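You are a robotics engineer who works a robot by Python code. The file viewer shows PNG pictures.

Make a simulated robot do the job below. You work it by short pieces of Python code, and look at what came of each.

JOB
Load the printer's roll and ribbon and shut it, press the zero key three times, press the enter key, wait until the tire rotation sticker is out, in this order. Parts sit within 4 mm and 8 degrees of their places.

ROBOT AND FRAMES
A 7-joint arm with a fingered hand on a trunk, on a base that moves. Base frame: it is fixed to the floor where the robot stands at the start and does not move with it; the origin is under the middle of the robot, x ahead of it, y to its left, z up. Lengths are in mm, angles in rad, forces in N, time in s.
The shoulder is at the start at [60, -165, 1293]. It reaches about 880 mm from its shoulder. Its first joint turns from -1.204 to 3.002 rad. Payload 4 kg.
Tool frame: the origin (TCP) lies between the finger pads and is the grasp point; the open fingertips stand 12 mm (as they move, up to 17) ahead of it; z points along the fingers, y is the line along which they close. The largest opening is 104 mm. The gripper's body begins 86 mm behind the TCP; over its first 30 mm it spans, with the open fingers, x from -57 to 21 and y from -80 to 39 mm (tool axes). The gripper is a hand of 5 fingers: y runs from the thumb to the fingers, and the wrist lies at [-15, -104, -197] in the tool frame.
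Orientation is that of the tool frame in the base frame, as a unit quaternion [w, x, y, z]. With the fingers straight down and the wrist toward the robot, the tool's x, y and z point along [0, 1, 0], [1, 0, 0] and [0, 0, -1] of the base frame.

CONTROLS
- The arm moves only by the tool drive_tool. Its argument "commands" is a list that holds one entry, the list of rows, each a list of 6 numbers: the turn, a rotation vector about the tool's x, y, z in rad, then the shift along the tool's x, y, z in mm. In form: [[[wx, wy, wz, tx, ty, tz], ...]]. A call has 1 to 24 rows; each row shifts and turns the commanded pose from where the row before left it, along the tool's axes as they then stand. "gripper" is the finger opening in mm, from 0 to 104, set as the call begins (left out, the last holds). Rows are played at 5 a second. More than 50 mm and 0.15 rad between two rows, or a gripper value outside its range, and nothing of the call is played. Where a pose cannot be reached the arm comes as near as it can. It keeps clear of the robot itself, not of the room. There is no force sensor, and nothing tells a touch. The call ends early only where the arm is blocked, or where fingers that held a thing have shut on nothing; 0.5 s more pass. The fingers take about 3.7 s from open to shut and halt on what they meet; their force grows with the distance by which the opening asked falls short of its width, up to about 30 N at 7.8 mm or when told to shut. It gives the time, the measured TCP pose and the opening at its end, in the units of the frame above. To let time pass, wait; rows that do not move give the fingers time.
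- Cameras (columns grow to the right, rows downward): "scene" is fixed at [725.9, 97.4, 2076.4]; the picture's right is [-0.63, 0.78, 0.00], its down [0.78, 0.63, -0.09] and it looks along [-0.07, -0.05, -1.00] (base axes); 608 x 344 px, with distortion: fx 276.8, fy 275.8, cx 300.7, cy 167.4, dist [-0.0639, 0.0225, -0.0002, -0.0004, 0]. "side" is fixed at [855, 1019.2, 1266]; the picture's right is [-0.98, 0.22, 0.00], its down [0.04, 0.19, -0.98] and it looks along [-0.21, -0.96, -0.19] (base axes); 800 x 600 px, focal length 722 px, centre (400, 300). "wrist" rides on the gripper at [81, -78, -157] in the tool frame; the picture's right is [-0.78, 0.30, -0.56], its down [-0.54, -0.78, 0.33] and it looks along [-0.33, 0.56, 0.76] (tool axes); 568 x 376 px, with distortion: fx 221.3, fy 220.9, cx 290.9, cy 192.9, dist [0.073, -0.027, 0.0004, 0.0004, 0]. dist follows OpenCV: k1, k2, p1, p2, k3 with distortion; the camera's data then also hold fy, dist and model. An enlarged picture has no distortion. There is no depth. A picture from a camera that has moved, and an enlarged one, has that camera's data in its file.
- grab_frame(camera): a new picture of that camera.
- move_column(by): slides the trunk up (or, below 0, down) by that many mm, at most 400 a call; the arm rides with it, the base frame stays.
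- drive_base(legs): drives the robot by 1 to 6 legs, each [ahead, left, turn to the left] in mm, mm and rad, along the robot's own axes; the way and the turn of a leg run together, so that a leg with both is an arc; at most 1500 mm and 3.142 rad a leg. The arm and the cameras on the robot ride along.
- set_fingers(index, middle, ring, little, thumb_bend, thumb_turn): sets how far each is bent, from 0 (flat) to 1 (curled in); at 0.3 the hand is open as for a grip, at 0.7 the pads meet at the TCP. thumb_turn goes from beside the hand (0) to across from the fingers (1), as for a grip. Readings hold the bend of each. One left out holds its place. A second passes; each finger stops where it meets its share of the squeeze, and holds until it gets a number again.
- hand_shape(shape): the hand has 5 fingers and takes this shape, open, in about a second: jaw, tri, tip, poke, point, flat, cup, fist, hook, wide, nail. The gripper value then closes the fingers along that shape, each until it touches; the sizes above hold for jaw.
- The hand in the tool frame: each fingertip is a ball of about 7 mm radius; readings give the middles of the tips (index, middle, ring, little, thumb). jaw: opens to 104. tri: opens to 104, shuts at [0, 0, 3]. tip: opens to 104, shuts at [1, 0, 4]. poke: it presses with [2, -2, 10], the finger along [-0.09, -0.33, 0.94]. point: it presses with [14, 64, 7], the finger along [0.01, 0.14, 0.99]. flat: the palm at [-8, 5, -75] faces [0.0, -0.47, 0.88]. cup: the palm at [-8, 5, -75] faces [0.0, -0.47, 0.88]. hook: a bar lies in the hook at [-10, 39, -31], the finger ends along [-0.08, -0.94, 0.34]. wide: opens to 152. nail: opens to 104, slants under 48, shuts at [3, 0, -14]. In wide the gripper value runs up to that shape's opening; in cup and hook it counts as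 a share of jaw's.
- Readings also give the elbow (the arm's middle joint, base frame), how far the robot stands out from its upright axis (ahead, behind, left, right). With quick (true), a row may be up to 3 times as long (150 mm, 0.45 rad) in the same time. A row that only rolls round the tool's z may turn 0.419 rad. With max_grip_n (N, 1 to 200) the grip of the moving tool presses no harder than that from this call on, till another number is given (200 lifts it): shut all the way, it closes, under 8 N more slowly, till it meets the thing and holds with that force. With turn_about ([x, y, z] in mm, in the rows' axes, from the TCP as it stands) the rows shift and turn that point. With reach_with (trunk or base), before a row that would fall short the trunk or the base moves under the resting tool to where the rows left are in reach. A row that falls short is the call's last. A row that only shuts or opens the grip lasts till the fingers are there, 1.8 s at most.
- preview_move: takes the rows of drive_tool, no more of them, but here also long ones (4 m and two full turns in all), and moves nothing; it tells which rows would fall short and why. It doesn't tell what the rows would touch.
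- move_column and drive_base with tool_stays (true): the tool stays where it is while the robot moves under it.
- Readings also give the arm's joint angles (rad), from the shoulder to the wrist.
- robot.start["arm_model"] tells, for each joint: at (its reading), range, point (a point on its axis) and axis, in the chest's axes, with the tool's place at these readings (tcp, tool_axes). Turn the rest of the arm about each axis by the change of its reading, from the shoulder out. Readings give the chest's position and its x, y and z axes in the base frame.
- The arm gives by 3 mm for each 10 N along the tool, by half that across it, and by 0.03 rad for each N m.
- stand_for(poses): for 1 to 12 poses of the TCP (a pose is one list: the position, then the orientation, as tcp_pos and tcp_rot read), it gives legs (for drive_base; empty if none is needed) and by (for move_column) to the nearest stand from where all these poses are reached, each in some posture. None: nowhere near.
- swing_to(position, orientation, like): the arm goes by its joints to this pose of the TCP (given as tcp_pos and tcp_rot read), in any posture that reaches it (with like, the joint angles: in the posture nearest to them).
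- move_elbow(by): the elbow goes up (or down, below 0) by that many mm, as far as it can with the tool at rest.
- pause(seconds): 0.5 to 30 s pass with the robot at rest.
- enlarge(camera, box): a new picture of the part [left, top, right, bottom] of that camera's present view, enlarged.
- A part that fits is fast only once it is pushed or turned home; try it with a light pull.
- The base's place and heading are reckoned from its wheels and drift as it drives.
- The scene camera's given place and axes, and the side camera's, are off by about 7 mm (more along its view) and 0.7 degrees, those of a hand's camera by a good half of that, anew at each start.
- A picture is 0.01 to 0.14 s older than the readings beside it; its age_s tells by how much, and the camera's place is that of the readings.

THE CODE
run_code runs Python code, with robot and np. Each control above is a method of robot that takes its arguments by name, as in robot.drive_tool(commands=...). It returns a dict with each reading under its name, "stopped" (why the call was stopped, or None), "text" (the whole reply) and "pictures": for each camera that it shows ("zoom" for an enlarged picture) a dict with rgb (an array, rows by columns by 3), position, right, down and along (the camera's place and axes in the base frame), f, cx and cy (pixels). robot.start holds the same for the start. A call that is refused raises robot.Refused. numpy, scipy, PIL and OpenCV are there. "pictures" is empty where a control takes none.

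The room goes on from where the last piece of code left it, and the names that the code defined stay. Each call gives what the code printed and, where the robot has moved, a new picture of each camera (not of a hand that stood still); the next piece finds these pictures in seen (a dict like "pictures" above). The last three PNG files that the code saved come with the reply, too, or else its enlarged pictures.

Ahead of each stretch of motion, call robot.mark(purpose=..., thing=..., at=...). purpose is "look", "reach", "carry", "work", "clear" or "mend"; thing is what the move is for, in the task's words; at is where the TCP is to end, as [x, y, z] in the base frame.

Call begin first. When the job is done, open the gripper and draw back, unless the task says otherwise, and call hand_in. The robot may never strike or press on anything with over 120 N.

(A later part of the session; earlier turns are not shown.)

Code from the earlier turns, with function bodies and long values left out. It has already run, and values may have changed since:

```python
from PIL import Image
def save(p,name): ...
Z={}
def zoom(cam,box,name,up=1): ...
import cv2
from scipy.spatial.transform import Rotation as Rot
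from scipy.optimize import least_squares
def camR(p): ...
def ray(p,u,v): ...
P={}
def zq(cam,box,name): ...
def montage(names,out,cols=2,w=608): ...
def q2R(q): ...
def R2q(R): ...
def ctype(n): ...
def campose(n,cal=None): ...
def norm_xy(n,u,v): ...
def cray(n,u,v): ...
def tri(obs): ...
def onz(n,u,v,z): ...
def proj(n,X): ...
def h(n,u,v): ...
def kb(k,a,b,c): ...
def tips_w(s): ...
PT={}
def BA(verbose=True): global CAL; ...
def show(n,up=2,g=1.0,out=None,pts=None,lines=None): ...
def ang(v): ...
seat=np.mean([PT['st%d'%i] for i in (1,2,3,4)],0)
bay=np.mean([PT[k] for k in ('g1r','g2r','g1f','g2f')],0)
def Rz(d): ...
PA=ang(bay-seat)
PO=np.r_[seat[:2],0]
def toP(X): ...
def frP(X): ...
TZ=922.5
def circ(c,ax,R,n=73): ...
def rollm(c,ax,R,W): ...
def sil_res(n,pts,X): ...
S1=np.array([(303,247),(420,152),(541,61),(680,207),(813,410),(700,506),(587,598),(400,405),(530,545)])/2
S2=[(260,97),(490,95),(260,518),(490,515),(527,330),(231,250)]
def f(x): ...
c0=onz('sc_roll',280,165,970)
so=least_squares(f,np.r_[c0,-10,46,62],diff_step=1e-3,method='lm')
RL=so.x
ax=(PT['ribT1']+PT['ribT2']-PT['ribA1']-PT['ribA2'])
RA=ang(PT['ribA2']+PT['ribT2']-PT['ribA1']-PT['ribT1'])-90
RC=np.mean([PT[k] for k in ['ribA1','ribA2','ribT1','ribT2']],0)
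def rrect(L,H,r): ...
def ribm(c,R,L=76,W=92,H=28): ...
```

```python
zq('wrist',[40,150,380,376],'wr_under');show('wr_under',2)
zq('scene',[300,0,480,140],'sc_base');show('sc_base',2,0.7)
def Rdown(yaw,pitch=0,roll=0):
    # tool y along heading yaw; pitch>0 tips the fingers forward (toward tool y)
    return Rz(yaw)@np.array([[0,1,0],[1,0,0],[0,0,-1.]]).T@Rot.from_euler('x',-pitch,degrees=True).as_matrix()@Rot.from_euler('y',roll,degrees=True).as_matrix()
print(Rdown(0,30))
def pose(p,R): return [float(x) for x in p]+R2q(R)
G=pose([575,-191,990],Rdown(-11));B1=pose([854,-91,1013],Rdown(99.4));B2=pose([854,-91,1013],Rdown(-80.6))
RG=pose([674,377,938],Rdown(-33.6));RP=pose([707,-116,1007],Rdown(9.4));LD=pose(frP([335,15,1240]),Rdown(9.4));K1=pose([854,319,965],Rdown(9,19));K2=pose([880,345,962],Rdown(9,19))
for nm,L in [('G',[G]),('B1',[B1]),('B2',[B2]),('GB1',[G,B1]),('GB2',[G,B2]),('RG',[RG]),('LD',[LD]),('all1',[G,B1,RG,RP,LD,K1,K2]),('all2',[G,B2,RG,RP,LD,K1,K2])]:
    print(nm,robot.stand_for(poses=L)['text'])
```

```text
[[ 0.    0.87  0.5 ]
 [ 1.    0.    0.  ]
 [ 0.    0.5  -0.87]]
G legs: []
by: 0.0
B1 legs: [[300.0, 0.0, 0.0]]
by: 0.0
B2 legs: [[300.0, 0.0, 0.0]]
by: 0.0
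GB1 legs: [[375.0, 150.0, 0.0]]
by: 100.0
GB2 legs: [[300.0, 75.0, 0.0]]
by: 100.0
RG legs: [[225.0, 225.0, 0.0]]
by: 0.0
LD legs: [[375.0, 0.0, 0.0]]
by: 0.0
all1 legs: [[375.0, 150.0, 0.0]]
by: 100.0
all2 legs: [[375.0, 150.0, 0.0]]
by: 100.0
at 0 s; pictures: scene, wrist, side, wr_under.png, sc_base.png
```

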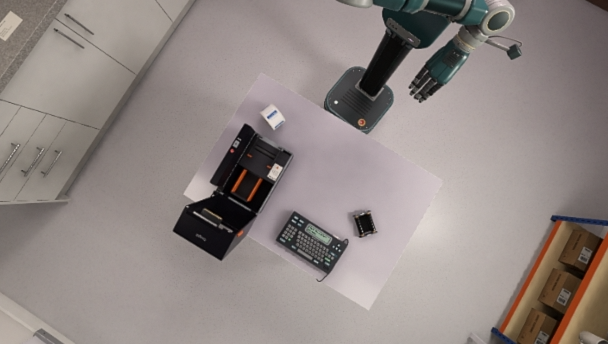

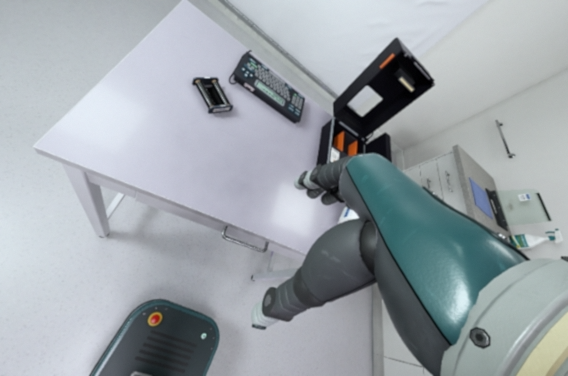

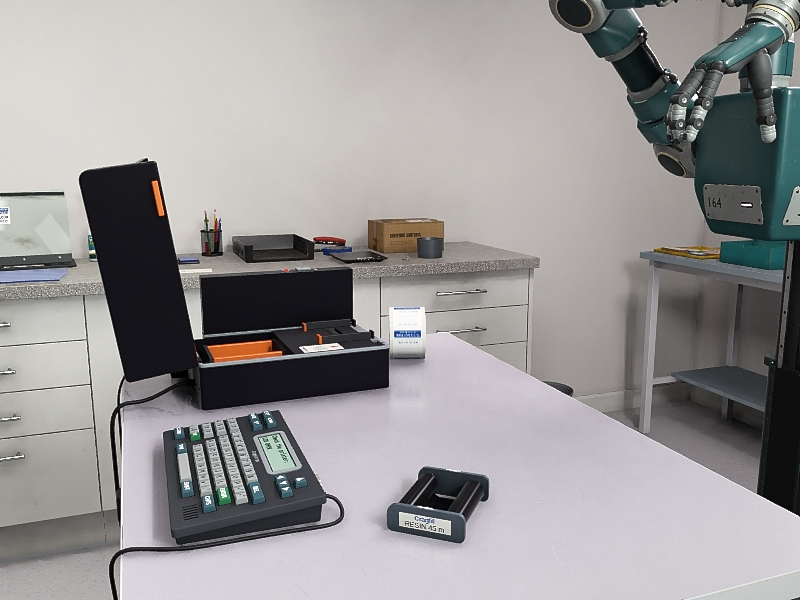

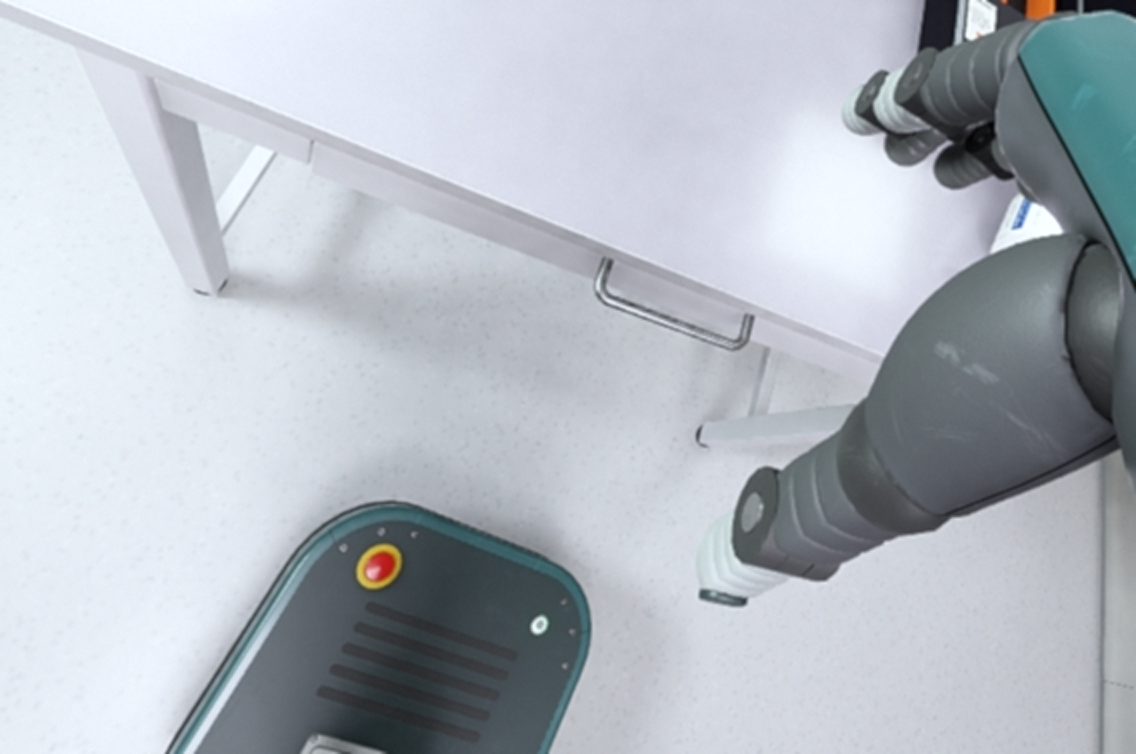

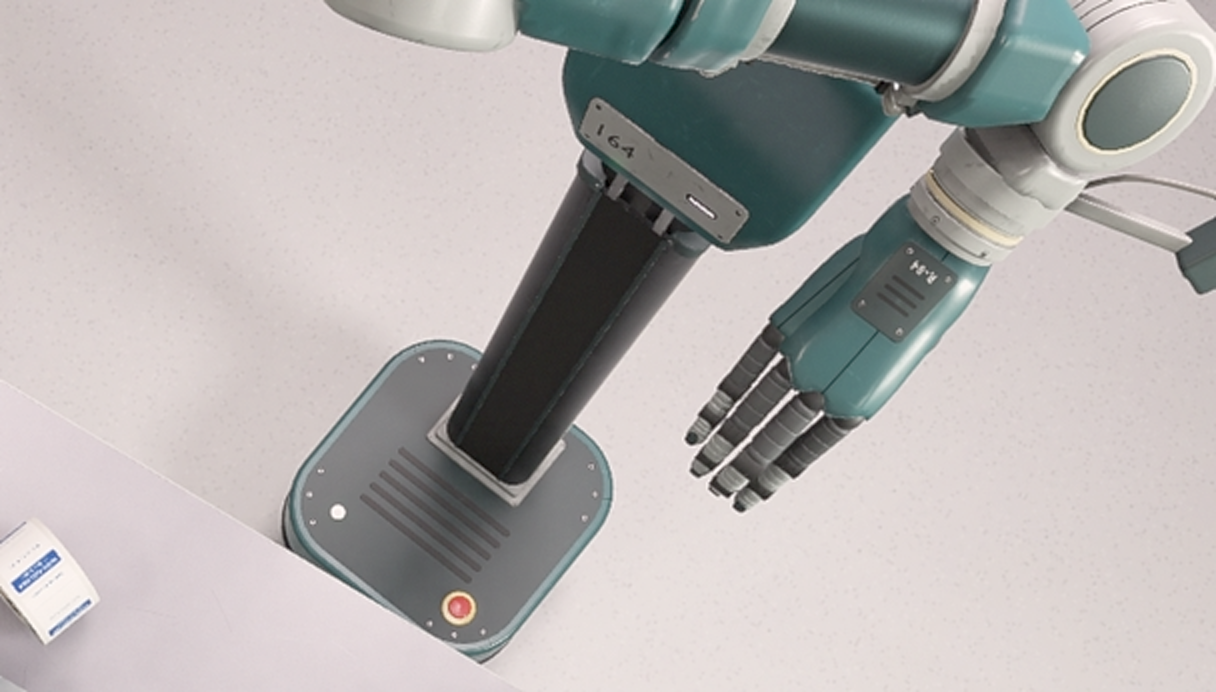

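```python
e=tri([h('sc_base',459,607),h('wr_under',380,566)]);print('estop',e)
print('plate',tri([h('sc_base',519,506),h('wr_under',310,735)]))
zb=tri([h('sc_base',338,512),h('wr_under',540,625)]);print(zb)
print('col',[onz(*h('sc_base',*p),zb[0][2]+20) for p in [(447,432),(505,485),(525,478)]])
print('legs',[onz(*h('wr_under',*p),0) for p in [(212,292),(228,283),(698,435)]])
print('chest plate',tri([h('sc_base',702,207),('side0',747,204)]))
for z in (840,860,880): print('handle',[onz(*h('wr_under',*p),z) for p in [(600,300),(738,350)]])
AM=robot.start['arm_model']
Q0=np.array(AM['at']);JP=np.array(AM['point']);JA=np.array(AM['axis']);JA/=np.linalg.norm(JA,axis=1)[:,None];JR=np.array(AM['range'])
TA=np.array(AM['tool_axes']).T;U,_,Vt=np.linalg.svd(TA);TA=U@Vt;TP=np.array(AM['tcp'])
def rod(a,t):
    K=np.array([[0,-a[2],a[1]],[a[2],0,-a[0]],[-a[1],a[0],0]]);return np.eye(3)+np.sin(t)*K+(1-np.cos(t))*K@K
def FK(q):
    R=np.eye(3);t=np.zeros(3);pts=[];axs=[]
    for i in range(7):
        pts.append(R@JP[i]+t);axs.append(R@JA[i])
        Ri=rod(JA[i],q[i]-Q0[i]);ti=JP[i]-Ri@JP[i];t=R@ti+t;R=R@Ri
    return R@TP+t,R@TA,np.array(pts),np.array(axs)
print('joint pts in tool',(JP-TP)@TA, JA@TA)
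print(np.linalg.norm(JP[3]-JP[1]),np.linalg.norm(JP[5]-JP[3]))
for e in (0.035,0.3,0.5,0.8,1.5,2.5):
    q=Q0.copy();q[3]=e;_,_,p,_=FK(q);print(e,np.linalg.norm(p[5]-p[1]))
```

```text
estop (array([123.93, 109.32, 248.9 ]), [0.2, 0.2])
plate (array([-41.89,  84.36, 259.15]), [0.1, 0.1])
(array([ 123.11, -111.78,  245.83]), [0.4, 0.4])
col [array([-59.56, -61.82, 265.83]), array([-50.58,  50.21, 265.83]), array([-76.55,  65.92, 265.83])]
legs [array([356.47, 490.03,   0.  ]), array([376.53, 481.31,   0.  ]), array([ 478.12, -322.82,    0.  ])]
chest plate (array([ 108.65,   58.22, 1199.09]), [0.5, 0.5])
handle [array([361.04, 144.56, 840.  ]), array([379.46,  16.49, 840.  ])]
handle [array([354.91, 148.74, 860.  ]), array([372.73,  24.86, 860.  ])]
handle [array([348.79, 152.93, 880.  ]), array([366.  ,  33.23, 880.  ])]
joint pts in tool [[-284.65 -187.33    0.2 ]
 [-354.65 -187.38    0.13]
 [-341.44 -113.12  -68.59]
 [-291.41   54.57 -231.07]
 [-196.38   11.45 -229.37]
 [ -15.02 -104.38 -197.25]
 [ -14.99  -71.28 -153.27]] [[-1.   -0.   -0.  ]
 [-0.    0.68  0.73]
 [ 0.13  0.73 -0.67]
 [-0.27 -0.63 -0.73]
 [ 0.83 -0.53  0.15]
 [-0.52 -0.68  0.51]
 [-0.    0.6   0.8 ]]
340.5869052092285 320.6301763714701
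0.035 660.605420757396
0.3 658.5751179263495
0.5 649.3956615619703
0.8 623.5189505727685
1.5 510.34438304514146
2.5 246.77288090454033
at 0 s; pictures: none, as the robot has not moved
```

```python
def IKstep(q,p,R,chest,head=0,it=60,w=0.05):
    Rh=Rz(head);p=Rh.T@(np.array(p)-chest);R=Rh.T@R;q=q.copy();mid=JR.mean(1);half=(JR[:,1]-JR[:,0])/2
    for k in range(it):
        t,Rt,pts,axs=FK(q);e=np.r_[(p-t)/300,Rot.from_matrix(R@Rt.T).as_rotvec()]
        J=np.vstack([np.cross(axs,t-pts).T/300,axs.T]);Ji=J.T@np.linalg.inv(J@J.T+1e-4*np.eye(6))
        g=-((q-mid)/half)**5*w*10 if k<it-8 else np.zeros(7)
        dq=Ji@e+(np.eye(7)-Ji@J)@g;m=np.abs(dq).max()
        q=np.clip(q+dq*min(1,0.3/max(m,1e-9)),JR[:,0],JR[:,1])
    t,Rt,pts,_=FK(q)
    return q,np.linalg.norm(p-t),np.minimum(q-JR[:,0],JR[:,1]-q).min(),Rh@pts[3]+chest
PS=[('G',[575,-191,990],Rdown(-11)),('Gup',[575,-191,1150],Rdown(-11)),('B1',[854,-91,1013],Rdown(99.4)),('B2',[854,-91,1013],Rdown(-80.6)),('RG',[674,377,938],Rdown(-33.6)),('RP',[707,-116,1007],Rdown(9.4)),('LD',frP([335,15,1240]),Rdown(9.4)),('LC',frP([-30,15,1090]),Rdown(9.4,30)),('K1',[854,319,965],Rdown(30,19)),('K2',[880,345,962],Rdown(30,19))]
qn=np.array([0.5,0.8,-0.5,1.5,-0.8,0.5,0])
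for ch in ([0,0,1293],[300,100,1293],[330,130,1293],[330,130,1400],[330,200,1350]):
    print(ch)
    for nm,p,R in PS:
        best=max([IKstep(q,p,R,np.array(ch,float)) for q in (Q0,qn)],key=lambda r:r[2]-r[1])
        print('  ',nm,best[0],round(best[1],1),round(best[2],2),best[3].round())
```

```text
[0, 0, 1293]
   G [ 1.01  0.91 -1.17  1.87  0.65 -1.32  1.14] 0.0 0.65 [ 252. -421. 1180.]
   Gup [ 1.78  0.96 -1.67  1.9  -2.03  1.34 -1.95] 0.0 0.61 [ 265. -432. 1335.]
   B1 [ 1.46  0.05 -1.42  0.03 -1.    1.57  1.34] 167.2 0.0 [ 397. -162. 1259.]
   B2 [ 1.49 -0.2  -1.79  0.03 -2.01  1.54 -1.42] 126.6 0.0 [ 386.  -79. 1262.]
   RG [ 1.36 -0.29 -1.94  0.36 -2.08  1.49 -1.33] 359.0 0.11 [ 370.  -49. 1219.]
   RP [ 1.2   0.55 -1.2   1.27  0.9  -1.07  0.56] 0.0 0.94 [ 340. -326. 1192.]
   LD [ 1.62  0.05 -1.58  0.33 -1.61  1.1  -2.83] 276.5 0.17 [ 398. -161. 1309.]
   LC [ 0.93  0.74 -0.97  1.8   0.3  -0.94  0.91] 0.0 0.71 [ 276. -381. 1145.]
   K1 [ 1.24 -0.31 -2.09  0.27 -1.64  0.27 -2.66] 184.0 0.09 [ 357.  -45. 1182.]
   K2 [ 1.29 -0.4  -2.07  0.03  1.82 -0.27  0.12] 187.5 0.0 [ 349.  -16. 1199.]
[300, 100, 1293]
   G [ 1.16  1.95 -1.85  2.51 -2.83  0.91 -1.75] 80.1 0.0 [ 257. -388. 1331.]
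   Gup [ 1.41  2.16 -1.13  2.51  1.4  -1.17  0.89] 92.3 0.0 [ 187. -357. 1329.]
   B1 [ 1.36  0.86 -1.47  1.3  -1.05  1.32  1.73] 0.0 0.68 [ 590. -310. 1245.]
   B2 [ 1.74  0.57 -2.06  1.65 -1.86  1.68 -0.65] 0.0 0.33 [ 652. -233. 1333.]
   RG [ 1.34 -0.4  -1.9   1.27 -2.12  1.8  -0.71] 62.1 0.0 [ 654.   85. 1218.]
   RP [ 0.94  1.43 -1.27  2.4  -2.41  1.01 -2.13] 0.0 0.11 [ 415. -399. 1259.]
   LD [ 1.69  0.51 -1.31  1.03  1.28 -1.29  0.35] 0.0 0.72 [ 662. -213. 1336.]
   LC [-0.47  0.4   0.44  2.51  0.62 -1.12  0.1 ] 95.5 0.0 [ 234. -206. 1009.]
   K1 [ 0.88  0.1  -1.29  1.57  0.13 -1.06  0.94] 0.0 0.5 [ 624.  -79. 1081.]
   K2 [ 0.95  0.01 -1.32  1.4   0.17 -0.98  0.96] 0.0 0.42 [ 637.  -51. 1099.]
[330, 130, 1293]
   G [-0.67  0.23  0.82  2.51  0.73 -1.49  0.03] 49.1 0.0 [ 194. -126. 1028.]
   Gup [ 1.66  2.34 -1.3   2.51  1.49 -1.23  0.63] 77.9 0.0 [ 167. -293. 1278.]
   B1 [ 1.33  0.98 -1.45  1.41 -1.05  1.33  1.72] 0.0 0.68 [ 588. -306. 1246.]
   B2 [ 1.75  0.69 -2.06  1.79 -1.91  1.7  -0.63] 0.0 0.31 [ 658. -238. 1332.]
   RG [ 1.4  -0.4  -1.95  1.46 -2.04  1.8  -0.57] 33.5 0.0 [ 688.  115. 1235.]
   RP [ 0.8   1.6  -1.2   2.45 -2.41  0.87 -2.15] 0.0 0.06 [ 398. -375. 1293.]
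   LD [ 1.7   0.65 -1.34  1.2   1.31 -1.3   0.39] 0.0 0.71 [ 668. -224. 1334.]
   LC [-0.52  0.22  0.69  2.51  0.9  -1.16 -0.18] 92.3 0.0 [ 237. -121. 1000.]
   K1 [ 0.79  0.18 -1.25  1.74  0.09 -1.12  0.91] 0.0 0.59 [ 633.  -79. 1061.]
   K2 [ 0.86  0.11 -1.28  1.59  0.12 -1.06  0.93] 0.0 0.51 [ 650.  -53. 1076.]
[330, 130, 1400]
   G [-0.71  0.04  0.63  2.41  0.56 -1.17 -0.2 ] 0.0 0.1 [ 180.  -60. 1132.]
   Gup [ 1.13  2.32 -1.65  2.51 -2.44  0.7  -2.1 ] 109.2 0.0 [ 192. -298. 1491.]
   B1 [ 1.09  0.89 -1.38  1.27 -1.13  1.23  1.58] 0.0 0.78 [ 593. -287. 1299.]
   B2 [ 1.47  0.65 -2.01  1.66 -2.09  1.61 -0.58] 0.0 0.4 [ 668. -226. 1364.]
   RG [ 0.23 -0.4  -1.17  1.23 -0.59 -1.83  1.67] 18.0 0.0 [ 467.  115. 1104.]
   RP [ 0.17  1.41 -0.85  2.27  0.36 -0.78  1.09] 0.0 0.24 [ 413. -368. 1334.]
   LD [ 1.46  0.69 -1.27  1.3   1.16 -1.18  0.45] 0.0 0.83 [ 662. -236. 1377.]
   LC [-0.77  0.28  0.43  2.5   0.78 -0.66 -0.3 ] 0.0 0.01 [ 176. -135. 1153.]
   K1 [ 0.59  0.14 -1.22  1.51 -0.1  -0.87  0.9 ] 0.0 0.55 [ 583.  -65. 1123.]
   K2 [ 0.68  0.06 -1.26  1.35 -0.08 -0.82  0.94] 0.0 0.46 [ 606.  -37. 1139.]
[330, 200, 1350]
   G [ 1.49  2.19 -2.22  2.37 -2.68  0.55 -2.22] 0.0 0.14 [ 203. -251. 1353.]
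   Gup [-0.7   0.62  1.27  2.51  1.22 -1.64  0.19] 6.6 0.0 [ 221. -179. 1144.]
   B1 [ 1.21  1.   -1.42  1.22 -1.04  1.37  1.48] 0.0 0.64 [ 577. -240. 1281.]
   B2 [ 1.54  0.86 -1.96  1.74 -2.12  1.63 -0.75] 0.0 0.37 [ 625. -209. 1337.]
   RG [ 1.36 -0.32 -2.09  1.63 -2.11  1.71 -0.45] 0.0 0.08 [ 696.  158. 1274.]
   RP [ 0.69  1.68 -1.3   2.25 -2.5   0.55 -2.2 ] 0.0 0.26 [ 380. -305. 1368.]
   LD [ 1.56  0.77 -1.27  1.21  1.29 -1.22  0.27] 0.0 0.79 [ 645. -188. 1353.]
   LC [ 1.86  2.29 -2.35  2.47 -2.66  0.26 -2.58] 0.0 0.04 [ 187. -230. 1275.]
   K1 [ 0.6   0.34 -1.14  1.78  0.05 -0.95  0.8 ] 0.0 0.74 [ 580.  -62. 1087.]
   K2 [ 0.67  0.26 -1.17  1.64  0.06 -0.92  0.82] 0.0 0.66 [ 602.  -35. 1095.]
at 0 s; pictures: none, as the robot has not moved
```

```python
t0,R00,p00,a00=FK(np.zeros(7));print(a00,p00-p00[1])
SH=JP[1];WT=(JP[5]-TP)@TA
e4=np.linspace(0.2,JR[3,1],200);E0=p00[3]-SH;F0=p00[5]-p00[3]
d4=np.array([np.linalg.norm(E0+rod(a00[3],e)@F0) for e in e4])
PSI=np.linspace(-np.pi,np.pi,73)[:-1]
import warnings;warnings.filterwarnings('ignore')
A0=np.round(a00)
def seq(ax): return ''.join('XYZ'[int(np.abs(a).argmax())] for a in ax),np.array([a.sum() for a in ax])
sq1,sg1=seq(A0[:3]);sq2,sg2=seq(A0[4:]);print(sq1,sg1,sq2,sg2)
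def wrap(a): return (a+np.pi)%(2*np.pi)-np.pi
def IKall(p,R,chest,head=0):
    Rh=Rz(head);p=Rh.T@(np.array(p)-chest);R=Rh.T@R;w=p+R@WT-SH;d=np.linalg.norm(w)
    if d>d4[0] or d<d4[-1]: return None
    q4=np.interp(-d,-d4,e4);R4=rod(a00[3],q4);w0=E0+R4@F0
    c=np.cross(w0,w);Ra=rod(c/np.linalg.norm(c),np.arccos(np.clip(w0@w/np.linalg.norm(w0)/d,-1,1)))
    Rs=Rot.from_rotvec(np.outer(PSI,w/d))*Rot.from_matrix(Ra)
    s=Rs.as_euler(sq1);s2=wrap(np.c_[s[:,0]+np.pi,np.pi-s[:,1],s[:,2]+np.pi])
    Rw=(Rs*Rot.from_matrix(R4)).inv()*Rot.from_matrix(R@R00.T)
    u=Rw.as_euler(sq2);u2=wrap(np.c_[u[:,0]+np.pi,-u[:,1],u[:,2]+np.pi])
    Q=np.vstack([np.c_[a*sg1,np.full(len(PSI),q4),b*sg2] for a in (s,s2) for b in (u,u2)])
    el=np.tile((Rs.apply(E0)+SH)@Rh.T+chest,(4,1))
    return Q,np.minimum(Q-JR[:,0],JR[:,1]-Q).min(1),el
def marg(p,R,chest,head=0,br=1):
    r=IKall(p,R,np.array(chest,float),head)
    if r is None: return -1,None,None
    m=np.where(r[0][:,5]*br>=0,r[1],-9);i=m.argmax();return m[i],r[0][i],r[2][i]
m,q,el=marg(robot.start['tcp_pos'],q2R(robot.start['tcp_rot']),robot.start['chest position']);print(m,q,FK(q)[0])
PS2=PS+[('RG2',[674,377,944],Rdown(56.4)),('RP2',[707,-116,1013],Rdown(99.4))]
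import itertools,time
t=time.time();out=[]
for x,y,hd,z in itertools.product(range(100,360,50),range(-50,260,50),(0,20,40,60),(1293,1400)):
    out.append(((x,y,hd,z),np.array([marg(p,R,[x,y,z],hd)[0] for _,p,R in PS2])))
print(time.time()-t,[n for n,_,_ in PS2])
for idx in ([0,2,4,5,6,7,8,9],[2,4,5,6,7,8,9],[2,10,11,6,7,8,9],[0,1,2,10,11,6,7,8,9]):
    print(idx)
    for o in sorted(out,key=lambda o:-o[1][idx].min())[:6]: print(*o)
```

```text
[[ 0. -1.  0.]
 [-1.  0. -0.]
 [ 0. -0. -1.]
 [ 0. -1.  0.]
 [ 0. -0. -1.]
 [-0. -1.  0.]
 [ 0. -0. -1.]] [[   0.01   70.     -0.02]
 [   0.      0.      0.  ]
 [   0.19   -0.08 -102.04]
 [  20.57   -0.07 -339.97]
 [   0.66   -0.12 -442.43]
 [   1.03   -0.17 -660.01]
 [   1.09   -0.17 -715.05]]
YXZ [-1. -1. -1.] ZYZ [-1. -1. -1.]
0.32947924009559376 [ 2.61 -0.07 -1.49  1.95 -1.19  1.47 -1.12] [247.73 190.     1.76]
1.5861985683441162 ['G', 'Gup', 'B1', 'B2', 'RG', 'RP', 'LD', 'LC', 'K1', 'K2', 'RG2', 'RP2']
[0, 2, 4, 5, 6, 7, 8, 9]
(250, 250, 60, 1400) [0.54 0.32 0.41 0.62 0.38 0.65 0.81 0.33 0.23 0.16 0.18 0.46]
(300, 250, 60, 1400) [0.48 0.24 0.44 0.58 0.33 0.54 0.75 0.24 0.24 0.16 0.09 0.45]
(250, 250, 60, 1293) [0.32 0.15 0.46 0.64 0.2  0.55 0.65 0.34 0.2  0.15 0.07 0.34]
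(350, 250, 60, 1400) [0.47 0.18 0.52 0.56 0.3  0.32 0.73 0.14 0.27 0.18 0.03 0.46]
(200, 250, 40, 1293) [0.48 0.44 0.36 0.72 0.36 0.59 0.49 0.38 0.14 0.12 0.33 0.54]
(150, 150, 60, 1293) [0.38 0.34 0.43 0.64 0.39 0.55 0.22 0.29 0.1  0.11 0.47 0.54]
[2, 4, 5, 6, 7, 8, 9]
(250, 250, 60, 1400) [0.54 0.32 0.41 0.62 0.38 0.65 0.81 0.33 0.23 0.16 0.18 0.46]
(300, 250, 60, 1400) [0.48 0.24 0.44 0.58 0.33 0.54 0.75 0.24 0.24 0.16 0.09 0.45]
(250, 250, 60, 1293) [0.32 0.15 0.46 0.64 0.2  0.55 0.65 0.34 0.2  0.15 0.07 0.34]
(350, 250, 60, 1400) [0.47 0.18 0.52 0.56 0.3  0.32 0.73 0.14 0.27 0.18 0.03 0.46]
(200, 250, 40, 1293) [0.48 0.44 0.36 0.72 0.36 0.59 0.49 0.38 0.14 0.12 0.33 0.54]
(150, 150, 60, 1293) [0.38 0.34 0.43 0.64 0.39 0.55 0.22 0.29 0.1  0.11 0.47 0.54]
[2, 10, 11, 6, 7, 8, 9]
(250, 250, 60, 1400) [0.54 0.32 0.41 0.62 0.38 0.65 0.81 0.33 0.23 0.16 0.18 0.46]
(200, 250, 40, 1293) [0.48 0.44 0.36 0.72 0.36 0.59 0.49 0.38 0.14 0.12 0.33 0.54]
(150, 150, 60, 1293) [0.38 0.34 0.43 0.64 0.39 0.55 0.22 0.29 0.1  0.11 0.47 0.54]
(200, 200, 60, 1293) [0.44 0.3  0.48 0.65 0.32 0.56 0.69 0.37 0.12 0.1  0.26 0.54]
(300, 250, 60, 1400) [0.48 0.24 0.44 0.58 0.33 0.54 0.75 0.24 0.24 0.16 0.09 0.45]
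(150, -50, 40, 1400) [-0.21 -1.    0.81  0.49 -1.    0.16  0.34  0.09  0.18  0.3   0.64  0.89]
[0, 1, 2, 10, 11, 6, 7, 8, 9]
(250, 250, 60, 1400) [0.54 0.32 0.41 0.62 0.38 0.65 0.81 0.33 0.23 0.16 0.18 0.46]
(200, 250, 40, 1293) [0.48 0.44 0.36 0.72 0.36 0.59 0.49 0.38 0.14 0.12 0.33 0.54]
(150, 150, 60, 1293) [0.38 0.34 0.43 0.64 0.39 0.55 0.22 0.29 0.1  0.11 0.47 0.54]
(200, 200, 60, 1293) [0.44 0.3  0.48 0.65 0.32 0.56 0.69 0.37 0.12 0.1  0.26 0.54]
(300, 250, 60, 1400) [0.48 0.24 0.44 0.58 0.33 0.54 0.75 0.24 0.24 0.16 0.09 0.45]
(250, 250, 60, 1293) [0.32 0.15 0.46 0.64 0.2  0.55 0.65 0.34 0.2  0.15 0.07 0.34]
at 0 s; pictures: none, as the robot has not moved
```

```python
def warp(n,o,ex,ey,w,hh,s=6):
    u,v=np.meshgrid((np.arange(w*s)+.5)/s-w/2,(np.arange(hh*s)+.5)/s-hh/2)
    X=np.array(o)+u.reshape(-1,1)*ex+v.reshape(-1,1)*ey;q=(proj(n,X)-0.5).reshape(u.shape+(2,)).astype(np.float32)
    return cv2.remap(np.asarray(Z[n]['rgb']).astype(np.uint8),q[...,0],q[...,1],cv2.INTER_CUBIC)
zq('scene',[260,110,279,131],'sc_roll3');show('sc_roll3',2)
a=np.asarray(Z['sc_roll2']['rgb']).astype(np.uint8)
p1=np.array([304,155.])/2;p2=np.array([715,668.])/2;c=(p1+p2)/2;ex=(p2-p1)/2;ey=np.array([ex[1],-ex[0]])*0.105
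u,v=np.meshgrid(np.linspace(-1.2,1.2,600),np.linspace(1.3,-1.3,600));q=c+u[...,None]*ex+v[...,None]*ey-.5
Image.fromarray(cv2.remap(a,q[...,0].astype('f4'),q[...,1].astype('f4'),cv2.INTER_CUBIC)).save('face.png')
out=[]
for x,y,hd,z in itertools.product(range(100,360,25),range(0,260,25),(0,10,20,30,40,50),(1293,1350,1400)):
    out.append(((x,y,hd,z),np.array([marg(p,R,[x,y,z],hd,-1)[0] for _,p,R in PS2])))
print([n for n,_,_ in PS2])
for idx in ([0,1,2,4,5,6,7,8,9],[0,1,3,4,5,6,7,8,9]):
  for zz in (1293,1350):
    print(idx)
    for o in sorted([o for o in out if o[0][3]==zz],key=lambda o:-o[1][idx].min())[:8]: print(*o)
```

```text
['G', 'Gup', 'B1', 'B2', 'RG', 'RP', 'LD', 'LC', 'K1', 'K2', 'RG2', 'RP2']
[0, 1, 2, 4, 5, 6, 7, 8, 9]
(200, 250, 30, 1293) [0.42 0.38 0.35 0.56 0.36 0.57 0.35 0.33 0.68 0.81 0.41 0.54]
(175, 200, 50, 1293) [0.42 0.38 0.37 0.8  0.34 0.56 0.44 0.32 0.66 0.79 0.39 0.37]
(200, 225, 40, 1293) [0.4  0.36 0.41 0.68 0.31 0.52 0.61 0.3  0.62 0.74 0.36 0.48]
(200, 250, 40, 1293) [0.48 0.44 0.34 0.72 0.3  0.59 0.49 0.38 0.6  0.72 0.33 0.5 ]
(200, 250, 50, 1293) [0.53 0.4  0.3  0.87 0.29 0.64 0.51 0.45 0.55 0.65 0.26 0.33]
(225, 250, 30, 1293) [0.39 0.35 0.43 0.66 0.29 0.5  0.68 0.29 0.6  0.72 0.34 0.55]
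(200, 200, 50, 1293) [0.39 0.35 0.44 0.77 0.27 0.5  0.73 0.29 0.58 0.69 0.32 0.31]
(200, 225, 50, 1293) [0.47 0.43 0.39 0.82 0.27 0.57 0.63 0.37 0.56 0.67 0.29 0.31]
[0, 1, 2, 4, 5, 6, 7, 8, 9]
(175, 200, 50, 1350) [0.5  0.36 0.37 0.78 0.36 0.62 0.59 0.39 0.77 0.89 0.49 0.4 ]
(200, 225, 40, 1350) [0.47 0.34 0.45 0.76 0.34 0.58 0.72 0.36 0.73 0.85 0.46 0.53]
(200, 250, 40, 1350) [0.55 0.43 0.33 0.8  0.32 0.6  0.62 0.44 0.71 0.83 0.43 0.52]
(225, 250, 30, 1350) [0.47 0.33 0.46 0.52 0.32 0.57 0.78 0.36 0.71 0.83 0.44 0.52]
(200, 200, 50, 1350) [0.47 0.33 0.38 0.75 0.3  0.56 0.82 0.35 0.68 0.8  0.42 0.35]
(175, 200, 40, 1350) [0.43 0.29 0.42 0.62 0.38 0.58 0.54 0.33 0.84 0.98 0.57 0.52]
(225, 250, 20, 1350) [0.43 0.29 0.45 0.54 0.36 0.57 0.65 0.33 0.8  0.93 0.54 0.53]
(200, 225, 30, 1350) [0.42 0.28 0.45 0.55 0.37 0.57 0.63 0.32 0.81 0.95 0.55 0.52]
[0, 1, 3, 4, 5, 6, 7, 8, 9]
(200, 250, 30, 1293) [0.42 0.38 0.35 0.56 0.36 0.57 0.35 0.33 0.68 0.81 0.41 0.54]
(175, 200, 50, 1293) [0.42 0.38 0.37 0.8  0.34 0.56 0.44 0.32 0.66 0.79 0.39 0.37]
(200, 225, 40, 1293) [0.4  0.36 0.41 0.68 0.31 0.52 0.61 0.3  0.62 0.74 0.36 0.48]
(200, 250, 40, 1293) [0.48 0.44 0.34 0.72 0.3  0.59 0.49 0.38 0.6  0.72 0.33 0.5 ]
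(200, 250, 50, 1293) [0.53 0.4  0.3  0.87 0.29 0.64 0.51 0.45 0.55 0.65 0.26 0.33]
(225, 250, 30, 1293) [0.39 0.35 0.43 0.66 0.29 0.5  0.68 0.29 0.6  0.72 0.34 0.55]
(200, 200, 50, 1293) [0.39 0.35 0.44 0.77 0.27 0.5  0.73 0.29 0.58 0.69 0.32 0.31]
(200, 225, 50, 1293) [0.47 0.43 0.39 0.82 0.27 0.57 0.63 0.37 0.56 0.67 0.29 0.31]
[0, 1, 3, 4, 5, 6, 7, 8, 9]
(175, 225, 40, 1350) [ 0.51  0.37 -1.    0.67  0.38  0.62  0.42  0.4   0.82  0.95  0.53  0.52]
(200, 250, 30, 1350) [0.5  0.37 0.28 0.57 0.36 0.63 0.53 0.39 0.79 0.92 0.51 0.5 ]
(175, 200, 50, 1350) [0.5  0.36 0.37 0.78 0.36 0.62 0.59 0.39 0.77 0.89 0.49 0.4 ]
(175, 225, 50, 1350) [ 0.58  0.45 -1.    0.83  0.35  0.65  0.47  0.46  0.75  0.87  0.46  0.42]
(200, 225, 40, 1350) [0.47 0.34 0.45 0.76 0.34 0.58 0.72 0.36 0.73 0.85 0.46 0.53]
(200, 250, 40, 1350) [0.55 0.43 0.33 0.8  0.32 0.6  0.62 0.44 0.71 0.83 0.43 0.52]
(150, 175, 50, 1350) [ 0.45  0.32 -1.    0.79  0.4   0.6   0.34  0.36  0.88  1.02  0.6   0.46]
(225, 250, 30, 1350) [0.47 0.33 0.46 0.52 0.32 0.57 0.78 0.36 0.71 0.83 0.44 0.52]
at 0 s; pictures: sc_roll3.png, face.png
```

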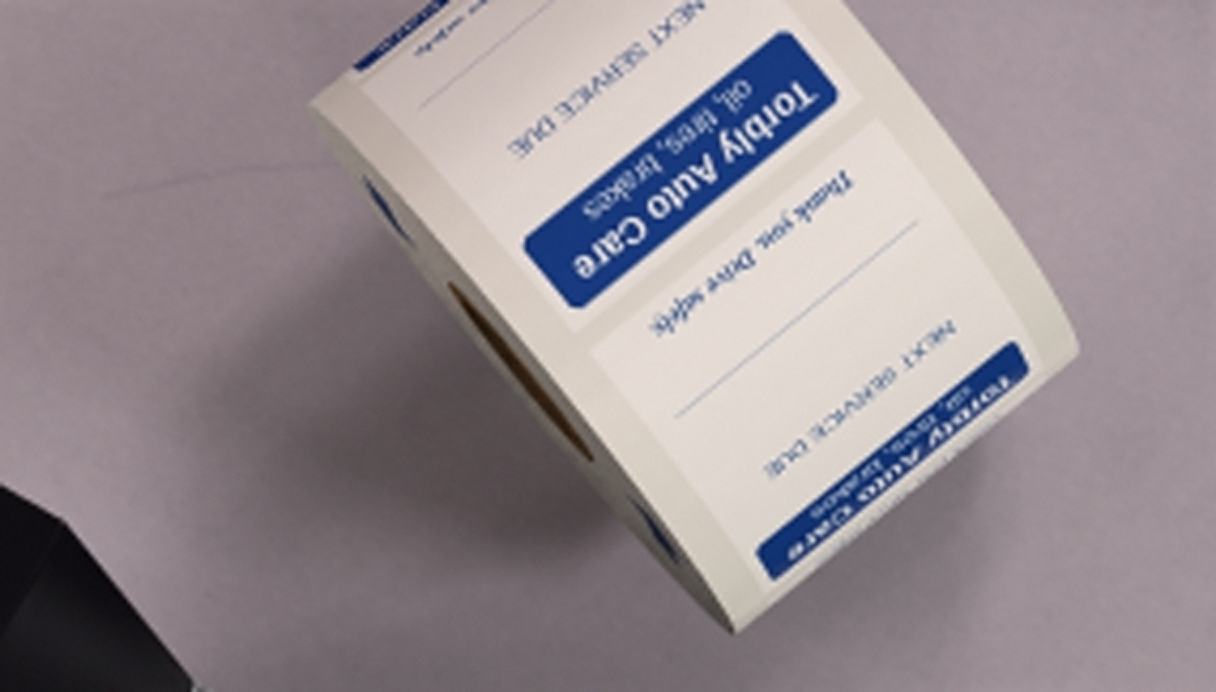

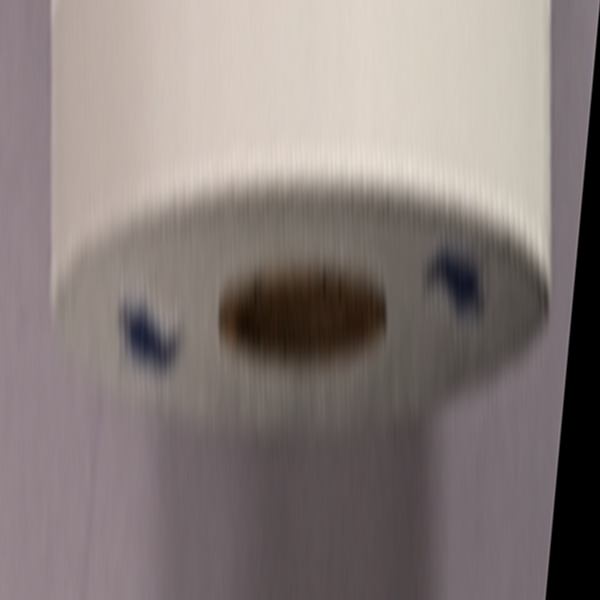

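```python
def onb(n,u,v,b):
    o,d=cray(n,u,v);o=toP(o);d=d@Rz(PA);return o+d*(b-o[1])/d[1]
print('body',[toP(onz(*h('sc_seat',*p),991.5)) for p in [(1056,350),(1040,325),(900,615),(700,133)]],toP(onz(*h('sc_lid',1020,224),991.5)),toP(onz(*h('sc_lid',678,27),991.5)))
print('lid corners',[toP(tri(o)[0]) for o in ([h('sc_lid',818,402),h('wr_lid',541,181),('sd_lidtop',575,110)],[h('sc_lid',686,644),h('wr_lid',488,70),('sd_lidtop',68,193)],[h('sc_lid',368,141),h('wr_lid',850,516)],[h('sc_lid',845,415),h('wr_lid',456,228),('sd_lidtop',565,243)])])
for n,p in [('sd_lidtop',(578,108)),('sd_lidtop',(680,598)),('sd_lidtop',(58,245)),('sd_lidtop',(140,598)),('sd_lidtop',(110,172)),('sd_lid',(272,519)),('sd_lid',(425,487))]: print(p,onb(n,*p,103))
print('brow',toP(tri([h('sc_lid',686,364),h('wr_lid',636,244)])[0]),toP(tri([h('sc_lid',374,186),h('wr_lid',843,474)])[0]))
print('tower',[toP(onz('sc_bay',*p,1086)) for p in [(100,213),(128,229),(259,3)]],[toP(onz('sc_pr',*p,1086)) for p in [(327,30),(341,37)]])
print('base',[onz(*h('sc_base',*p),235).round() for p in [(290,510),(310,560),(400,620),(460,650),(510,630),(580,550),(614,490),(590,430),(440,340),(340,420)]])
print('base',[onz(*h('wr_under',*p),200).round() for p in [(200,700),(290,555),(340,512),(400,501),(500,540),(570,580),(592,630),(560,720)]])
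```

```text
body [array([-49.27, 100.95, 991.5 ]), array([-52.6 ,  94.56, 991.5 ]), array([ 24.72, 100.61, 991.5 ]), array([-52.12,  -0.26, 991.5 ])] [225.17 100.75 991.5 ] [226.82 -72.06 991.5 ]
lid corners [array([ 265.09,  101.01, 1264.22]), array([ 355.51,  100.43, 1250.04]), array([ 265.89,  -69.27, 1265.04]), array([ 269.49,  106.9 , 1239.31])]
(578, 108) [ 265.32  103.   1264.55]
(680, 598) [ 252.3   103.   1170.55]
(58, 245) [ 358.17  103.   1239.95]
(140, 598) [ 349.25  103.   1174.41]
(110, 172) [ 348.31  103.   1253.14]
(272, 519) [320.61 103.   979.03]
(425, 487) [228.8  103.   989.19]
brow [ 273.92   58.68 1269.29] [ 275.74  -59.31 1268.86]
tower [array([ 198.63,  -99.54, 1086.  ]), array([ 198.28,  -70.53, 1086.  ]), array([ -34.21,  -74.02, 1086.  ])] [array([ -50.04, -100.65, 1086.  ]), array([ -51.53,  -73.4 , 1086.  ])]
base [array([ 161., -168.,  235.]), array([ 201., -100.,  235.]), array([188.,  56., 235.]), array([168., 149., 235.]), array([ 99., 187., 235.]), array([-56., 192., 235.]), array([-157.,  176.,  235.]), array([-206.,   94.,  235.]), array([-175., -158.,  235.]), array([  11., -196.,  235.])]
base [array([-49., 201., 200.]), array([102., 204., 200.]), array([161., 181., 200.]), array([196., 123., 200.]), array([196., -22., 200.]), array([ 182., -140.,  200.]), array([ 136., -201.,  200.]), array([  30., -209.,  200.])]
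at 0 s; pictures: none, as the robot has not moved
```

```python
HA,HZ=227.5,991.
def lidpt(th,l,hh,b):
    t=np.radians(th);return frP([HA-l*np.cos(t)+hh*np.sin(t),b,HZ+l*np.sin(t)+hh*np.cos(t)])
PS3=[('G',[575,-191,990],Rdown(-11)),('Gup',[575,-191,1130],Rdown(-11)),('B1',[848,-91,1013],Rdown(99.4)),('B1u',[848,-91,1080],Rdown(99.4)),('B2',[854,-91,1013],Rdown(-80.6)),('RG',[678,383,935],Rdown(-33.6)),('RGu',[678,383,1020],Rdown(-33.6)),('RP',[707,-108,1005],Rdown(9.4)),
 ('Lup',lidpt(98,300,47,25),Rdown(9.4,0)),('L98',lidpt(98,258,47,25),Rdown(9.4,-10)),('L60',lidpt(60,255,47,25),Rdown(9.4,15)),('L30',lidpt(30,245,47,25),Rdown(9.4,35)),('L8',lidpt(8,240,47,25),Rdown(9.4,52)),('K1',[854,319,965],Rdown(30,19)),('Kn',[916,163,962],Rdown(20,19))]
out=[]
for x,y,hd,z in itertools.product(range(140,280,20),range(100,260,20),(20,30,40,50),(1293,1340,1380)):
    if np.hypot(x-350,y-468)<310: continue
    out.append(((x,y,hd,z),np.array([marg(p,R,[x,y,z],hd,-1)[0] for _,p,R in PS3])))
print([n for n,_,_ in PS3])
for zz in (1293,1340,1380):
    for o in sorted([o for o in out if o[0][3]==zz],key=lambda o:-o[1].min())[:6]: print(*o)
for nm,p,R in PS3: print(nm,*marg(p,R,[195,185,1350],40,-1))
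```

```text
['G', 'Gup', 'B1', 'B1u', 'B2', 'RG', 'RGu', 'RP', 'Lup', 'L98', 'L60', 'L30', 'L8', 'K1', 'Kn']
(180, 200, 50, 1293) [0.41 0.36 0.41 0.35 0.79 0.34 0.31 0.52 0.64 0.38 0.63 0.33 0.41 0.64 0.8 ]
(180, 180, 50, 1293) [0.35 0.3  0.46 0.39 0.75 0.35 0.34 0.47 0.71 0.49 0.67 0.28 0.36 0.66 0.79]
(180, 200, 40, 1293) [0.35 0.29 0.43 0.37 0.7  0.37 0.37 0.49 0.6  0.28 0.69 0.29 0.36 0.72 0.84]
(200, 180, 50, 1293) [0.33 0.27 0.49 0.43 0.73 0.3  0.31 0.42 0.75 0.71 0.61 0.24 0.33 0.59 0.72]
(180, 180, 40, 1293) [0.29 0.23 0.47 0.4  0.66 0.38 0.36 0.44 0.66 0.4  0.64 0.24 0.31 0.74 0.84]
(180, 160, 50, 1293) [0.29 0.23 0.49 0.43 0.72 0.34 0.33 0.42 0.76 0.56 0.63 0.23 0.31 0.68 0.79]
(180, 200, 50, 1340) [0.47 0.36 0.39 0.39 0.78 0.36 0.33 0.58 0.76 0.54 0.67 0.36 0.46 0.73 0.89]
(160, 180, 50, 1340) [0.44 0.32 0.41 0.38 0.77 0.39 0.35 0.58 0.64 0.31 0.7  0.35 0.46 0.82 0.96]
(180, 180, 50, 1340) [0.41 0.29 0.4  0.44 0.74 0.35 0.35 0.52 0.82 0.62 0.63 0.31 0.43 0.75 0.88]
(180, 200, 40, 1340) [0.41 0.29 0.46 0.4  0.65 0.38 0.39 0.54 0.73 0.48 0.66 0.32 0.41 0.8  0.93]
(200, 180, 50, 1340) [0.39 0.27 0.38 0.47 0.71 0.31 0.29 0.48 0.82 0.8  0.57 0.27 0.41 0.68 0.8 ]
(160, 160, 50, 1340) [0.38 0.26 0.47 0.43 0.76 0.41 0.39 0.53 0.7  0.43 0.66 0.3  0.44 0.84 0.96]
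(180, 200, 50, 1380) [0.52 0.37 0.41 0.33 0.77 0.36 0.34 0.62 0.83 0.61 0.66 0.4  0.43 0.82 0.95]
(180, 180, 50, 1380) [0.47 0.31 0.48 0.4  0.74 0.37 0.35 0.58 0.88 0.68 0.62 0.35 0.41 0.84 0.97]
(180, 200, 40, 1380) [0.45 0.3  0.46 0.44 0.62 0.41 0.37 0.6  0.8  0.56 0.65 0.36 0.41 0.89 1.02]
(200, 180, 50, 1380) [0.46 0.28 0.44 0.5  0.7  0.32 0.3  0.54 0.88 0.84 0.55 0.31 0.39 0.77 0.89]
(160, 160, 50, 1380) [0.45 0.27 0.45 0.4  0.74 0.43 0.39 0.59 0.77 0.52 0.65 0.35 0.42 0.93 1.05]
(160, 180, 40, 1380) [0.45 0.27 0.28 0.43 0.62 0.45 0.43 0.61 0.67 0.32 0.68 0.36 0.44 0.99 1.11]
G 0.3590651628877861 [ 1.68  0.95  2.11  2.15 -0.78 -1.49 -2.44] [ 670.58   -4.2  1358.86]
Gup 0.22103769803804818 [ 2.56  0.71  1.35  2.29 -1.26 -1.17 -2.43] [ 597.32   -2.06 1556.9 ]
B1 0.5349511336051336 [-0.05  1.44 -0.24  0.81  2.31 -1.47 -1.93] [ 575.14 -150.39 1301.1 ]
B1u 0.4920732319832777 [ 1.72  1.62 -1.99  0.9   2.37 -1.52 -1.86] [ 567.27 -162.06 1342.22]
B2 0.6235375948807786 [-0.5   1.69 -0.06  1.53  1.15 -1.38  2.26] [ 590.8  -138.51 1375.69]
RG 0.3593735412414092 [ 1.41  0.53 -2.04  1.71  0.99 -1.61  2.64] [ 673.62  166.57 1293.7 ]
RGu 0.3522252642013801 [ 1.68  0.55 -2.12  1.85  1.19 -1.63  2.65] [ 678.17  164.18 1372.06]
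RP 0.4800726908833486 [ 2.01  0.71  2.08  2.03 -0.96 -1.17 -2.5 ] [ 670.55   60.46 1444.25]
Lup 0.845145697903902 [ 2.03  0.5   1.68  0.94 -1.56 -1.16 -0.99] [ 660.78  125.   1474.79]
L98 0.7178727412568605 [ 1.89  0.58  1.63  0.75 -1.58 -1.28 -0.84] [ 675.07  107.51 1433.97]
L60 0.5767233032676156 [ 2.05  0.28  1.63  1.94 -1.02 -1.39 -1.86] [ 637.03  191.87 1497.15]
L30 0.25669252692966094 [ 2.25  0.69  1.85  2.26 -0.79 -1.75 -2.66] [ 645.14   46.69 1503.62]
L8 0.37258702110776243 [-0.78 -0.02  1.11  2.09  2.01 -0.39 -1.33] [ 174.72  -62.79 1101.63]
K1 0.7869961685050078 [ 1.06  1.15 -1.64  1.73  0.05 -0.72  1.65] [ 644.48  -46.29 1271.43]
Kn 0.8919663599646908 [ 0.79  1.38 -1.4   1.62  0.01 -0.52  1.73] [ 605.06 -116.82 1293.8 ]
at 0 s; pictures: none, as the robot has not moved
```

```python
def marg(p,R,chest,head=0,br=-1):
    r=IKall(p,R,np.array(chest,float),head)
    if r is None: return -1,None,None
    Q=r[0];m=np.where((Q[:,5]*br>=0)&(Q[:,2]<0.7)&(Q[:,1]<1.35)&(r[2][:,2]>1120),r[1],-9);i=m.argmax();return m[i],r[0][i],r[2][i]
out=[]
for x,y,hd,z in itertools.product(range(140,300,20),range(100,260,20),(0,10,20,30,40,50),(1293,1340,1380)):
    if np.hypot(x-350,y-468)<270: continue
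    out.append(((x,y,hd,z),np.array([marg(p,R,[x,y,z],hd,-1)[0] for _,p,R in PS3])))
print([n for n,_,_ in PS3])
for zz in (1293,1340,1380):
    for o in sorted([o for o in out if o[0][3]==zz],key=lambda o:-o[1].min())[:6]: print(*o)
for nm,p,R in PS3: print(nm,*marg(p,R,[200,210,1370],30,-1))
```

```text
['G', 'Gup', 'B1', 'B1u', 'B2', 'RG', 'RGu', 'RP', 'Lup', 'L98', 'L60', 'L30', 'L8', 'K1', 'Kn']
(140, 100, 0, 1293) [ 0.24  0.19 -1.   -1.    0.49 -0.2  -0.14  0.65 -1.   -1.    1.01  0.39  0.36  0.31  0.56]
(140, 100, 10, 1293) [ 0.18  0.12 -1.   -1.    0.46  0.08  0.12  0.55 -1.   -1.    0.89  0.31  0.29  0.58  0.83]
(140, 120, 0, 1293) [ 0.27  0.22 -1.   -1.    0.51 -0.09 -0.05  0.66 -1.   -1.    1.02  0.41  0.38  0.38  0.61]
(140, 120, 10, 1293) [ 0.21  0.16 -1.   -1.    0.47  0.16  0.19  0.57 -1.   -1.    0.9   0.33  0.32  0.64  0.88]
(140, 140, 0, 1293) [ 0.3   0.25 -1.   -1.    0.5  -0.    0.03  0.68 -1.   -1.    1.02  0.43  0.4   0.44  0.65]
(140, 160, 0, 1293) [ 0.34  0.29 -1.   -1.    0.53  0.07  0.1   0.7  -1.   -1.    1.05  0.45  0.43  0.5   0.7 ]
(140, 100, 0, 1340) [ 0.31  0.18 -1.   -1.    0.54 -0.3  -0.16  0.7  -1.   -1.    0.97  0.42  0.46  0.25  0.49]
(140, 100, 10, 1340) [ 0.25  0.12 -1.   -1.    0.51  0.04  0.1   0.6  -1.   -1.    0.86  0.34  0.39  0.54  0.78]
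(140, 120, 0, 1340) [ 0.34  0.21 -1.   -1.    0.54 -0.14 -0.07  0.71 -1.   -1.    0.98  0.44  0.48  0.33  0.55]
(140, 120, 10, 1340) [ 0.28  0.15 -1.   -1.    0.54  0.13  0.18  0.62 -1.   -1.    0.87  0.36  0.41  0.6   0.83]
(140, 140, 0, 1340) [ 0.37  0.25 -1.   -1.    0.57 -0.04  0.01  0.73 -1.   -1.    1.    0.46  0.5   0.39  0.6 ]
(140, 140, 10, 1340) [ 0.32  0.19 -1.   -1.    0.52  0.2   0.25  0.64 -1.   -1.    0.88  0.38  0.44  0.66  0.88]
(240, 160, 0, 1380) [0.24 0.04 0.59 0.58 0.49 0.11 0.12 0.48 0.73 0.41 0.59 0.21 0.39 0.6  0.85]
(140, 100, 0, 1380) [ 0.38  0.2  -1.   -1.    0.44 -1.   -0.2   0.75 -1.   -1.    0.96  0.46  0.56  0.16  0.41]
(140, 100, 10, 1380) [ 0.32  0.13 -1.   -1.    0.57 -0.03  0.08  0.66 -1.   -1.    0.84  0.38  0.49  0.48  0.72]
(140, 120, 0, 1380) [ 0.41  0.23 -1.   -1.    0.47 -0.25 -0.09  0.77 -1.   -1.    0.97  0.48  0.57  0.25  0.47]
(140, 120, 10, 1380) [ 0.35  0.17 -1.   -1.    0.56  0.08  0.16  0.68 -1.   -1.    0.85  0.4   0.51  0.55  0.77]
(140, 140, 0, 1380) [ 0.44  0.26 -1.   -1.    0.49 -0.1  -0.    0.79 -1.   -1.    0.98  0.5   0.59  0.33  0.52]
G -9.0 [ 1.74  0.83  2.18  2.1  -0.78 -1.37 -2.5 ] [ 651.01  -21.7  1394.57]
Gup -9.0 [ 2.48  0.64  1.6   2.27 -1.2  -1.1  -2.47] [ 581.55  -14.54 1574.13]
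B1 0.5025337591932422 [ 0.94  1.26 -1.23  0.64  2.29 -1.5  -2.  ] [ 579.9  -128.28 1304.2 ]
B1u 0.3917974811700551 [ 0.86  1.34 -0.9   0.78  2.1  -1.62 -1.84] [ 565.01 -147.13 1318.42]
B2 0.5474546561726448 [ 1.4   1.35 -1.86  1.44  1.02 -1.46  2.19] [ 575.47 -141.38 1348.78]
RG 0.3981438649690756 [ 1.38  0.36 -2.06  1.64  0.95 -1.58  2.6 ] [ 658.36  164.65 1298.38]
RGu 0.377524818509694 [ 1.63  0.37 -2.12  1.8   1.15 -1.6   2.62] [ 666.13  164.13 1378.77]
RP -9.0 [ 1.97  0.62  2.24  1.97 -0.95 -1.08 -2.54] [ 655.24   40.13 1463.07]
Lup 0.8387187244464351 [ 1.9   1.21 -1.7   0.87  1.53 -1.14  0.01] [ 602.46 -106.98 1412.14]
L98 0.6196931380302981 [ 1.86  1.09 -1.82  0.65  1.69 -1.21 -0.09] [ 625.22  -71.75 1415.31]
L60 -9.0 [ 2.56  0.35  2.08  1.9  -1.25 -0.81 -2.16] [ 555.99   71.39 1625.77]
L30 -9.0 [ 2.2   0.6   2.05  2.21 -0.78 -1.68 -2.71] [ 630.77   29.44 1520.14]
L8 -0.04464873954474036 [-1.2   0.54  0.68  2.02 -2.02 -0.41  2.97] [ 202.14 -195.07 1251.31]
K1 0.8756072357511864 [ 1.03  0.96 -1.6   1.64  0.05 -0.67  1.55] [ 622.63  -44.94 1261.12]
Kn 0.9876672763134966 [ 0.91  1.19 -1.49  1.53  0.03 -0.48  1.61] [ 587.37 -111.83 1282.24]
at 0 s; pictures: none, as the robot has not moved
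```

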